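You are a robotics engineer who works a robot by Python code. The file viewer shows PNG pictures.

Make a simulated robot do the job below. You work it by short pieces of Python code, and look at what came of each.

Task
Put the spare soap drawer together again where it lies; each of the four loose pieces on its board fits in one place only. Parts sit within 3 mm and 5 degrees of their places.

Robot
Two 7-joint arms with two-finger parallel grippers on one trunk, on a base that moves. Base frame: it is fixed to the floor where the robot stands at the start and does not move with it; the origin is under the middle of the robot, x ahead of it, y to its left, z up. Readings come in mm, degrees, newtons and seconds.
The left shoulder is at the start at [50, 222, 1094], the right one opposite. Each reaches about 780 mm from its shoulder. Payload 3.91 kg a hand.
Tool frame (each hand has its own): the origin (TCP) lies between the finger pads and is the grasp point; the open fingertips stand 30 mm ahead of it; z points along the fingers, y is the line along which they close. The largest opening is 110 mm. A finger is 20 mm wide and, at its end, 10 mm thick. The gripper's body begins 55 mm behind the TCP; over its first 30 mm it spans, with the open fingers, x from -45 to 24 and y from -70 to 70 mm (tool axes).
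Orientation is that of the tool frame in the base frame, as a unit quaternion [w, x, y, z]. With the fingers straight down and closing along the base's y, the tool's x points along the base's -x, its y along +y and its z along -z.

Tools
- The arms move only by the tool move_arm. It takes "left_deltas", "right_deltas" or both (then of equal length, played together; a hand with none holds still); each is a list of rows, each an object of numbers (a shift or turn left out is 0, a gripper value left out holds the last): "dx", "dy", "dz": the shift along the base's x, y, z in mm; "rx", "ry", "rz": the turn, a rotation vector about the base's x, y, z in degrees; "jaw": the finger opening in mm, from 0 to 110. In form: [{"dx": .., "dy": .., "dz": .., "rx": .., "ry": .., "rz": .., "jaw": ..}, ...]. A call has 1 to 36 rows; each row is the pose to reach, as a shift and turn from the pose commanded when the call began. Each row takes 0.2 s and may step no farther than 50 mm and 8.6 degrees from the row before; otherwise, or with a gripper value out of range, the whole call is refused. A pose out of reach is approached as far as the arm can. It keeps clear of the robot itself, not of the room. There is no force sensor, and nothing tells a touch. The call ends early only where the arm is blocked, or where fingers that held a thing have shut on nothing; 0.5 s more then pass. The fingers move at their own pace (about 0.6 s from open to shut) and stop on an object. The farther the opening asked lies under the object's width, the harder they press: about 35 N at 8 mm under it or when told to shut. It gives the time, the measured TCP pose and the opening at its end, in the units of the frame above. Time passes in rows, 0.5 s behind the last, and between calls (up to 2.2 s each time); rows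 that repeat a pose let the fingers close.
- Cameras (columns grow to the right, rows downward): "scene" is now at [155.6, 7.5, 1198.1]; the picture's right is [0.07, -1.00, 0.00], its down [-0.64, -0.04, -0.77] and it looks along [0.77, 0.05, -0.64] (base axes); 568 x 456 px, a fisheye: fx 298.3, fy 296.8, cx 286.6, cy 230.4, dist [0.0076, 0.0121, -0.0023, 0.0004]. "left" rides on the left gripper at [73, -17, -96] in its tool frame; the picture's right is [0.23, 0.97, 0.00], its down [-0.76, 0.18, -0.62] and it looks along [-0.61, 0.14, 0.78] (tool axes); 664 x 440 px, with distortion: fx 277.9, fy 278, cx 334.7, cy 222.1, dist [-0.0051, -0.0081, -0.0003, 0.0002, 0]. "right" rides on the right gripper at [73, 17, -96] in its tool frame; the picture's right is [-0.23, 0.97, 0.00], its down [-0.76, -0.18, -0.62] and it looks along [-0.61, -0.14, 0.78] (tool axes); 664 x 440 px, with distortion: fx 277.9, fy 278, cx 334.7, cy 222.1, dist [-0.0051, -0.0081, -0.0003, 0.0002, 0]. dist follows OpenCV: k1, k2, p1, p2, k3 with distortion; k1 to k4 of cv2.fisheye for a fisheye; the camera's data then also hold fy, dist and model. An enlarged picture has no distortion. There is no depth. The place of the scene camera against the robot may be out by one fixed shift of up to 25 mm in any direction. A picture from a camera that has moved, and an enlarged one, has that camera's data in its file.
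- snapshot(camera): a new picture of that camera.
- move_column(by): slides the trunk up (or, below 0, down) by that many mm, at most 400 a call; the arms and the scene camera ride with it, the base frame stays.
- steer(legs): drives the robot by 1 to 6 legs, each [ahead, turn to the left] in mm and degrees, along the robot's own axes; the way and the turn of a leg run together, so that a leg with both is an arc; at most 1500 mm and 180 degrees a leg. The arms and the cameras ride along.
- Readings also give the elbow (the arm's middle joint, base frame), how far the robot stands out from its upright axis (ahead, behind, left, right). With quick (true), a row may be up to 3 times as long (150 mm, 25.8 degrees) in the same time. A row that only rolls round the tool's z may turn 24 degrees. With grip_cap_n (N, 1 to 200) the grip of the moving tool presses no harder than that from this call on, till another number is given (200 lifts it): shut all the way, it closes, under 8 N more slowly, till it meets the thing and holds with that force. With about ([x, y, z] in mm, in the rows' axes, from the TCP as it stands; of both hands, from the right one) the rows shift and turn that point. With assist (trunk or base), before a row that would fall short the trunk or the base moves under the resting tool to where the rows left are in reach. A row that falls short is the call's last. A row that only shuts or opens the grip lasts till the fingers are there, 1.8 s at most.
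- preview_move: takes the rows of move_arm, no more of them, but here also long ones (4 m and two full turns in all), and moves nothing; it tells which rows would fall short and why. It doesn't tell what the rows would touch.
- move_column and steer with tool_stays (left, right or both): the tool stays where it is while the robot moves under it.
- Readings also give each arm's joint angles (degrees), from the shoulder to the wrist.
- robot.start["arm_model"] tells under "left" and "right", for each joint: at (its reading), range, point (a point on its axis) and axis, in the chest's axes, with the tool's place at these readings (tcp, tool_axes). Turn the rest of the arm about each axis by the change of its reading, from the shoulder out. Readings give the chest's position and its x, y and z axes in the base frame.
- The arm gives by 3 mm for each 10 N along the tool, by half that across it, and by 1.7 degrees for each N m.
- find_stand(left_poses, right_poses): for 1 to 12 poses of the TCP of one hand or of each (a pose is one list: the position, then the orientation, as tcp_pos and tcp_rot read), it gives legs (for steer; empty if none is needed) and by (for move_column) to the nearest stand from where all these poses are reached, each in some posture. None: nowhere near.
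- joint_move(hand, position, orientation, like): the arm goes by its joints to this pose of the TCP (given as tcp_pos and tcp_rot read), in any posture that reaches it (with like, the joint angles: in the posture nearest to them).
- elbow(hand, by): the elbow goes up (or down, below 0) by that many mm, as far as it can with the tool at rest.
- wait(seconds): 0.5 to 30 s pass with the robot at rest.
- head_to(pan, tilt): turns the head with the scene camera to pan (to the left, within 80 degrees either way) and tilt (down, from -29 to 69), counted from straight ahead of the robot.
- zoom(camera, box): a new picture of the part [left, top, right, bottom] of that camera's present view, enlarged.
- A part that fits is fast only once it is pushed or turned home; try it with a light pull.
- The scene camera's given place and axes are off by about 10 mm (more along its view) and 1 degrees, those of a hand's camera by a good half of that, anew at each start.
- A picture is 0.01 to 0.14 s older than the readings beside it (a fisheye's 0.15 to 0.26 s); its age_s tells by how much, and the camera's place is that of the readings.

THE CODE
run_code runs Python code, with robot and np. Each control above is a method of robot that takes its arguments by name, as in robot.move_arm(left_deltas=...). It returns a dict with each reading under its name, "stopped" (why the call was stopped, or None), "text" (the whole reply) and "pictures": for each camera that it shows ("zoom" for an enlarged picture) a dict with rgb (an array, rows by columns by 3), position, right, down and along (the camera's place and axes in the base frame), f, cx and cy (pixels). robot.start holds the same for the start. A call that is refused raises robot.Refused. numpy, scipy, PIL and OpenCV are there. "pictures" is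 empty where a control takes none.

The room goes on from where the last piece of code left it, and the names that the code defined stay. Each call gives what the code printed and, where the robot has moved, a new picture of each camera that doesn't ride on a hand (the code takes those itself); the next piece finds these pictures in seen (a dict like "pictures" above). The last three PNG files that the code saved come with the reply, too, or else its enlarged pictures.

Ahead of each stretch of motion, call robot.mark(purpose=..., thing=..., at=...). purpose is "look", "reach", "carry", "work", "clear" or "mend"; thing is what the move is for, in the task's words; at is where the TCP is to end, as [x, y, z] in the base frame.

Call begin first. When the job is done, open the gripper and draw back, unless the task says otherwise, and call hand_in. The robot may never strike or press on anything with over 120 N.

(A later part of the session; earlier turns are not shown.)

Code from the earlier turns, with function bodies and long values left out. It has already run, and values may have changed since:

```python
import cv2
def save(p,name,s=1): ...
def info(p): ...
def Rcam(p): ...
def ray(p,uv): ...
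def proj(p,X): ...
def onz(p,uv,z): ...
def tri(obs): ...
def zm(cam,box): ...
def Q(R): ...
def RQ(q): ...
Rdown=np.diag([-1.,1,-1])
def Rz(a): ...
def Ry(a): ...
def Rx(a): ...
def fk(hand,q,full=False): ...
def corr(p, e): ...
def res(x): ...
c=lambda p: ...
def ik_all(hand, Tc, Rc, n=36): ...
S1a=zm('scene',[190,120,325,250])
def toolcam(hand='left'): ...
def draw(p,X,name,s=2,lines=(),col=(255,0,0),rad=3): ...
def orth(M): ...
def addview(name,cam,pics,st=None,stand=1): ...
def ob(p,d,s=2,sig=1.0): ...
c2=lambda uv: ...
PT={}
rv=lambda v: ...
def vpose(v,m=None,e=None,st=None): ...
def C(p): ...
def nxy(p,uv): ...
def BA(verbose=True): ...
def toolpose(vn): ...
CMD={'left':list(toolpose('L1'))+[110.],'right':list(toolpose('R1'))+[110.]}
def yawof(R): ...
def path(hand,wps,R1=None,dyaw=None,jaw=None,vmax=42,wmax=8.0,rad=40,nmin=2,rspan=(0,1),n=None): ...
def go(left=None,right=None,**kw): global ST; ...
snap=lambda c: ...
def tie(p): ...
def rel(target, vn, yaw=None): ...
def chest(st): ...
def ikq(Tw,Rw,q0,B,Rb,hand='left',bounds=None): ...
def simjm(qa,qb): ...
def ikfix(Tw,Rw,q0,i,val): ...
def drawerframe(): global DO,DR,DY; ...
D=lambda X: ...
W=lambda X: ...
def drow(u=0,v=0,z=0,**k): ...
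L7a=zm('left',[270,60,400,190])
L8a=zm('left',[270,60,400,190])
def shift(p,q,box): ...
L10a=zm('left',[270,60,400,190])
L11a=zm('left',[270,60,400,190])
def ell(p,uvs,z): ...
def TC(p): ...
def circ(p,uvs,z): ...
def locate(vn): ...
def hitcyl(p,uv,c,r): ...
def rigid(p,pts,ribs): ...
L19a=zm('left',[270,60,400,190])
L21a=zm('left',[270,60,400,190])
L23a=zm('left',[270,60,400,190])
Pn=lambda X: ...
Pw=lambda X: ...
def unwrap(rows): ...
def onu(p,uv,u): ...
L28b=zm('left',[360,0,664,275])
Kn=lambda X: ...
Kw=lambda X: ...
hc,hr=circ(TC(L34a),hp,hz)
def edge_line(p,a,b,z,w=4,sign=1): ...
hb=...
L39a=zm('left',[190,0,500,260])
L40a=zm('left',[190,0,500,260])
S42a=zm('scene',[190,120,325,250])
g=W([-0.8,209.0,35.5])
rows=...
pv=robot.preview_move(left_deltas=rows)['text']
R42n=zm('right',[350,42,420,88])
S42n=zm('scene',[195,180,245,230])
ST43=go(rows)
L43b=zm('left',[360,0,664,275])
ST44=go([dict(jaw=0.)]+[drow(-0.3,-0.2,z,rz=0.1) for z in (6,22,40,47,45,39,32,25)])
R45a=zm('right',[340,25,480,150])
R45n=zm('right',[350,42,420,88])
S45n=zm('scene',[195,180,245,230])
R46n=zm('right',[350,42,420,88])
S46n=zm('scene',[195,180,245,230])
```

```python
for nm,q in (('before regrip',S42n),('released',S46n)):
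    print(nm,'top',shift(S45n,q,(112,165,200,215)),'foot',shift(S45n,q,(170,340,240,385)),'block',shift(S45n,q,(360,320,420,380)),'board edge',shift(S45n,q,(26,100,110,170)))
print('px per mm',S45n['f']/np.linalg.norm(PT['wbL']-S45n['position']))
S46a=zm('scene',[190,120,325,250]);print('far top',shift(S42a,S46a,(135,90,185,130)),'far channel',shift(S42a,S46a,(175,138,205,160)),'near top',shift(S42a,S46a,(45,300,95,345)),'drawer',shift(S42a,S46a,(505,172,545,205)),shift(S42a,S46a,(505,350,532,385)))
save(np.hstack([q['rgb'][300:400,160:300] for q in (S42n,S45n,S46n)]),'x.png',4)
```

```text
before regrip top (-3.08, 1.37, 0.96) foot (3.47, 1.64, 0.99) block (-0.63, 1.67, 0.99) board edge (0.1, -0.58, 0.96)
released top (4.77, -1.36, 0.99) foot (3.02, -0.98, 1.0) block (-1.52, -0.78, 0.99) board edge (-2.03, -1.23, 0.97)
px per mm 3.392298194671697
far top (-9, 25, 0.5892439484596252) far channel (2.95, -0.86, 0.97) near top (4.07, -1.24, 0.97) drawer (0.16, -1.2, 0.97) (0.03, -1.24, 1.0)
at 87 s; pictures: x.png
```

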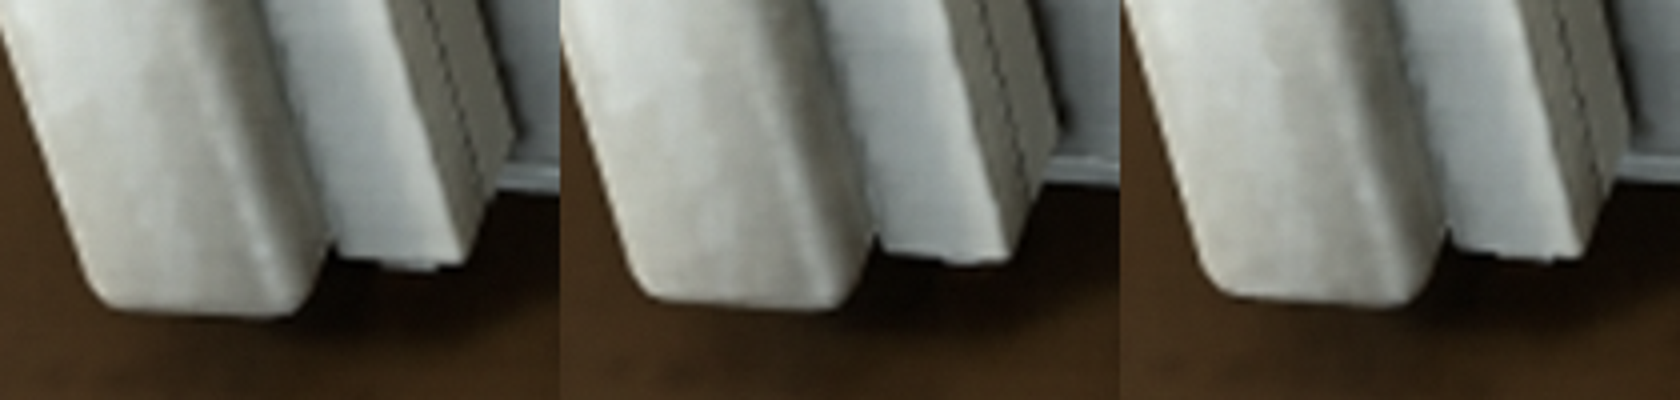

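```python
def rect(p,z,c,hw=12,s=25):
    xs=np.arange(-hw,hw,1/s);Y,X=np.meshgrid(xs+c[1],-xs+c[0]);uv=proj(TC(p),np.c_[X.ravel(),Y.ravel(),np.full(X.size,z)]).astype(np.float32)
    return dict(rgb=cv2.remap(p['rgb'],uv[:,0].reshape(X.shape),uv[:,1].reshape(X.shape),cv2.INTER_CUBIC))
ims={}
for nm,p,z,rb2 in (('7',L7a,32.9,((614,528),(755,561))),('8',L8a,32.9,((615,528),(757,561))),('10',L10a,32.8,((599,533),(740,566))),('11',L11a,67.5,((629,362),(748,392))),('19',L19a,33.3,((600,513),(743,547))),('21',L21a,33.2,((608,513),(752,546))),('23',L23a,66,((638,375),(759,405)))):
    c_=np.mean([onz(TC(p),c2(uv),z) for uv in rb2],0);ims[nm]=rect(p,z,c_,hw=9,s=25)
tiles=[]
for nm,q in ims.items():
    im=np.clip((q['rgb']/255.)**0.7*255,0,255).astype(np.uint8).copy();cv2.putText(im,nm,(10,430),0,1.2,(255,255,0),2);cv2.line(im,(225,0),(225,450),(255,0,0),1);cv2.line(im,(0,134),(450,134),(255,0,0),1);tiles.append(im)
tiles.append(np.zeros_like(tiles[0]))
save(np.vstack([np.hstack(tiles[:4]),np.hstack(tiles[4:])]),'x.png',1)
for nm,q in ims.items():
    a_=q['rgb'].astype(float);gch=(a_[...,1]-a_[...,0])[170:260].mean(0);m=gch>gch.max()/2;i=np.where(m)[0]
    br=a_[150:215].mean((0,2));xl=np.arange(450);wl=np.clip(br-br.max()*.7,0,None)
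    rl=(wl[:160]*xl[:160]).sum()/wl[:160].sum();rr=(wl[320:]*xl[320:]).sum()/wl[320:].sum()
    print(nm,'plate centre - rib centre',round(((i[0]+i[-1])/2-(rl+rr)/2)/25,2),'width',(i[-1]-i[0])/25)
for nm,p in (('39',L39a),('40',L40a)):
    a_=p['rgb'].astype(float);hsv=a_[...,2]-a_[...,0];m=((a_[...,0]<22)&(hsv>50)).astype(np.uint8);m=cv2.morphologyEx(m,cv2.MORPH_OPEN,np.ones((5,5),np.uint8))
    cs=max(cv2.findContours(m,cv2.RETR_EXTERNAL,cv2.CHAIN_APPROX_NONE)[0],key=len)[:,0];print(nm,circ(TC(p),[(u*2+.5,v*2+.5) for u,v in cs],35-24.1))
print(circ(TC(L39a),[(694,275),(735,290),(756,334),(744,384),(708,414),(668,413),(635,386),(627,342),(650,293)],35-24.1),'hole',hb,hc)
```

```text
7 plate centre - rib centre -0.53 width 4.04
8 plate centre - rib centre -0.62 width 4.04
10 plate centre - rib centre 0.38 width 4.04
11 plate centre - rib centre 0.38 width 4.0
19 plate centre - rib centre 0.39 width 4.04
21 plate centre - rib centre 0.07 width 4.08
code90:16: RuntimeWarning: invalid value encountered in scalar divide
  rl=(wl[:160]*xl[:160]).sum()/wl[:160].sum();rr=(wl[320:]*xl[320:]).sum()/wl[320:].sum()
23 plate centre - rib centre nan width 4.0
39 (array([43.43, -0.26]), np.float64(6.878190451732789))
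40 (array([43.28, -0.17]), np.float64(6.868302775645571))
(array([43.28, -0.13]), np.float64(7.159251420689869)) hole [42.87  0.08] [43.4   0.07]
at 87 s; pictures: x.png
```

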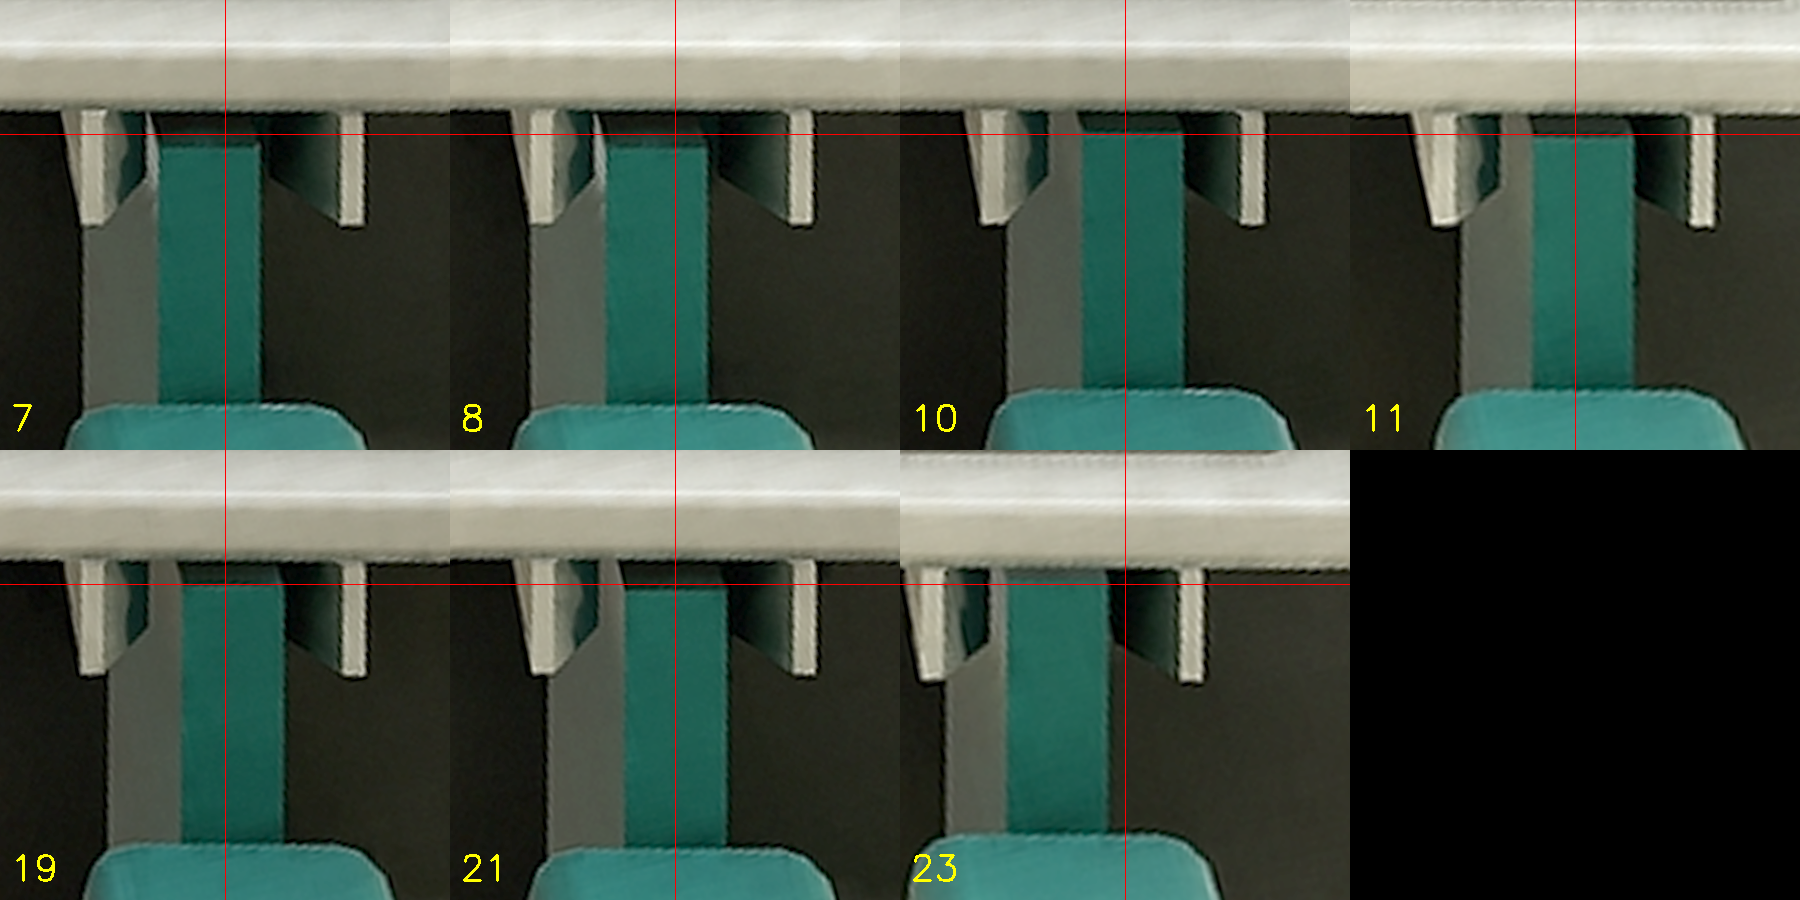

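```python
robot.mark(purpose='clear',thing='soap drawer',at=[695,275,1045])
ST47=go(path('left',[[729,266,975],[695,275,1045]],jaw=70))
S47a=zm('scene',[190,120,325,250]);R47a=zm('right',[310,30,450,170]);save(S47a,'S47a.png',2);save(R47a,'R47a.png',2)
print('cover',shift(S42a,S47a,(465,240,510,290)),'cap',shift(S42a,S47a,(395,210,440,270)),'divider',shift(S42a,S47a,(298,150,336,212)),'drawer',shift(S42a,S47a,(505,172,545,205)),'panel',shift(S46a,S47a,(45,300,95,345)))
print('basket',shift(S1a,S47a,(430,100,490,165)),'towels',shift(S1a,S47a,(515,110,545,170)),'block',shift(S1a,S47a,(410,412,450,452)))
```

```text
left cmd [ 695.  275. 1045.] [-170.58    0.      0.  ] meas [696.2, 275.4, 1044.1] [-170.71   -0.01    0.11] w 68.0 
  q [82.5, 63.5, -67.8, 84.6, -94.9, 105.0, 41.8] elbow [451.0, 407.2, 1162.1]
t 88.1 stopped None chest [150.8, -16.5, 1173.1] []
cover (0.14, -1.29, 0.96) cap (0.12, -1.46, 0.93) divider (0.19, -1.58, 0.97) drawer (0.37, -1.23, 0.98) panel (0.33, -0.12, 0.99)
basket (3.03, -1.76, 1.0) towels (3.36, -1.93, 0.98) block (2.76, -1.43, 0.97)
at 88 s; pictures: scene, S47a.png, R47a.png
```

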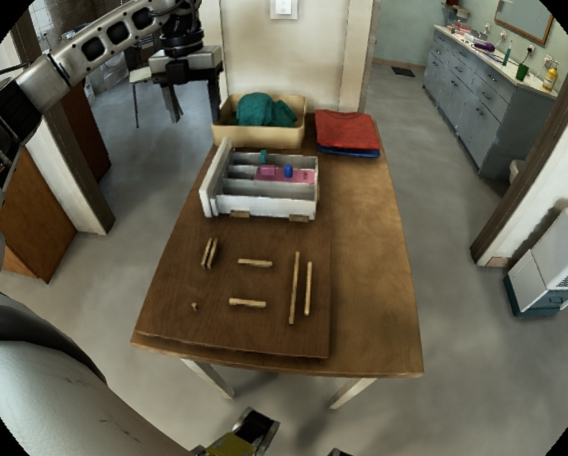

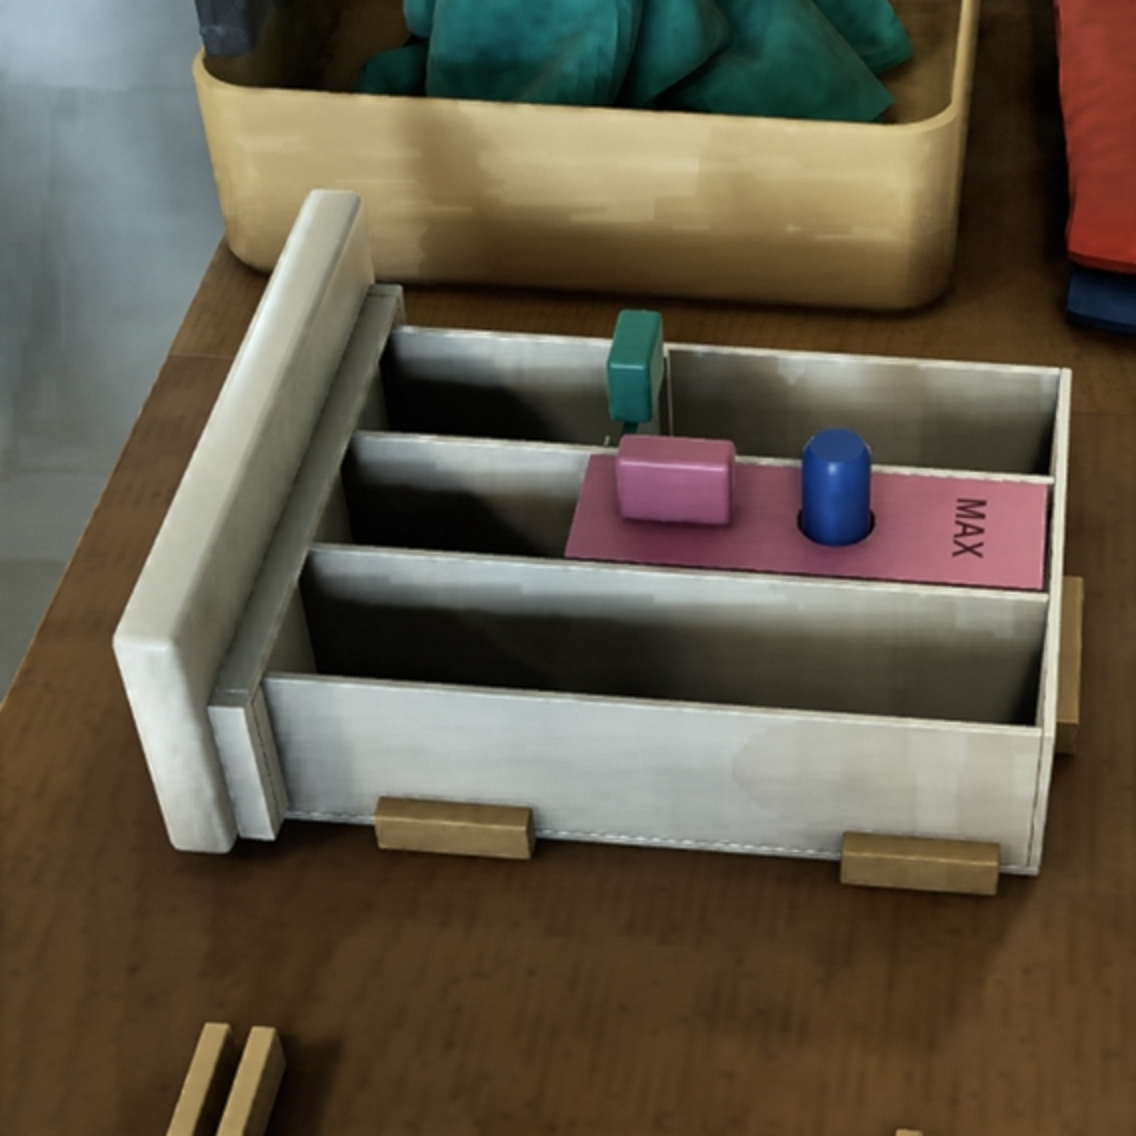

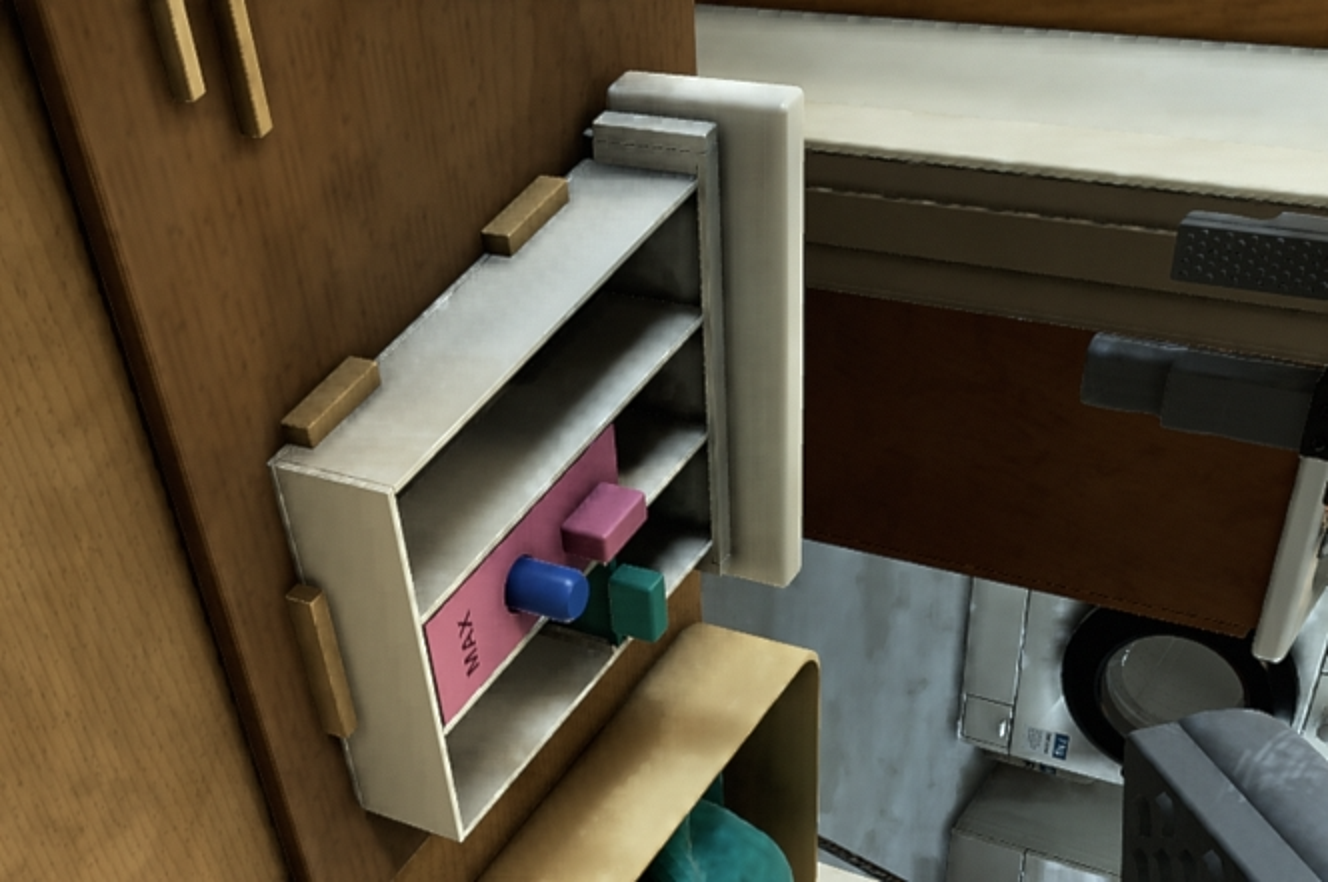

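Request:
hand_in()

```text
Handed in.
```

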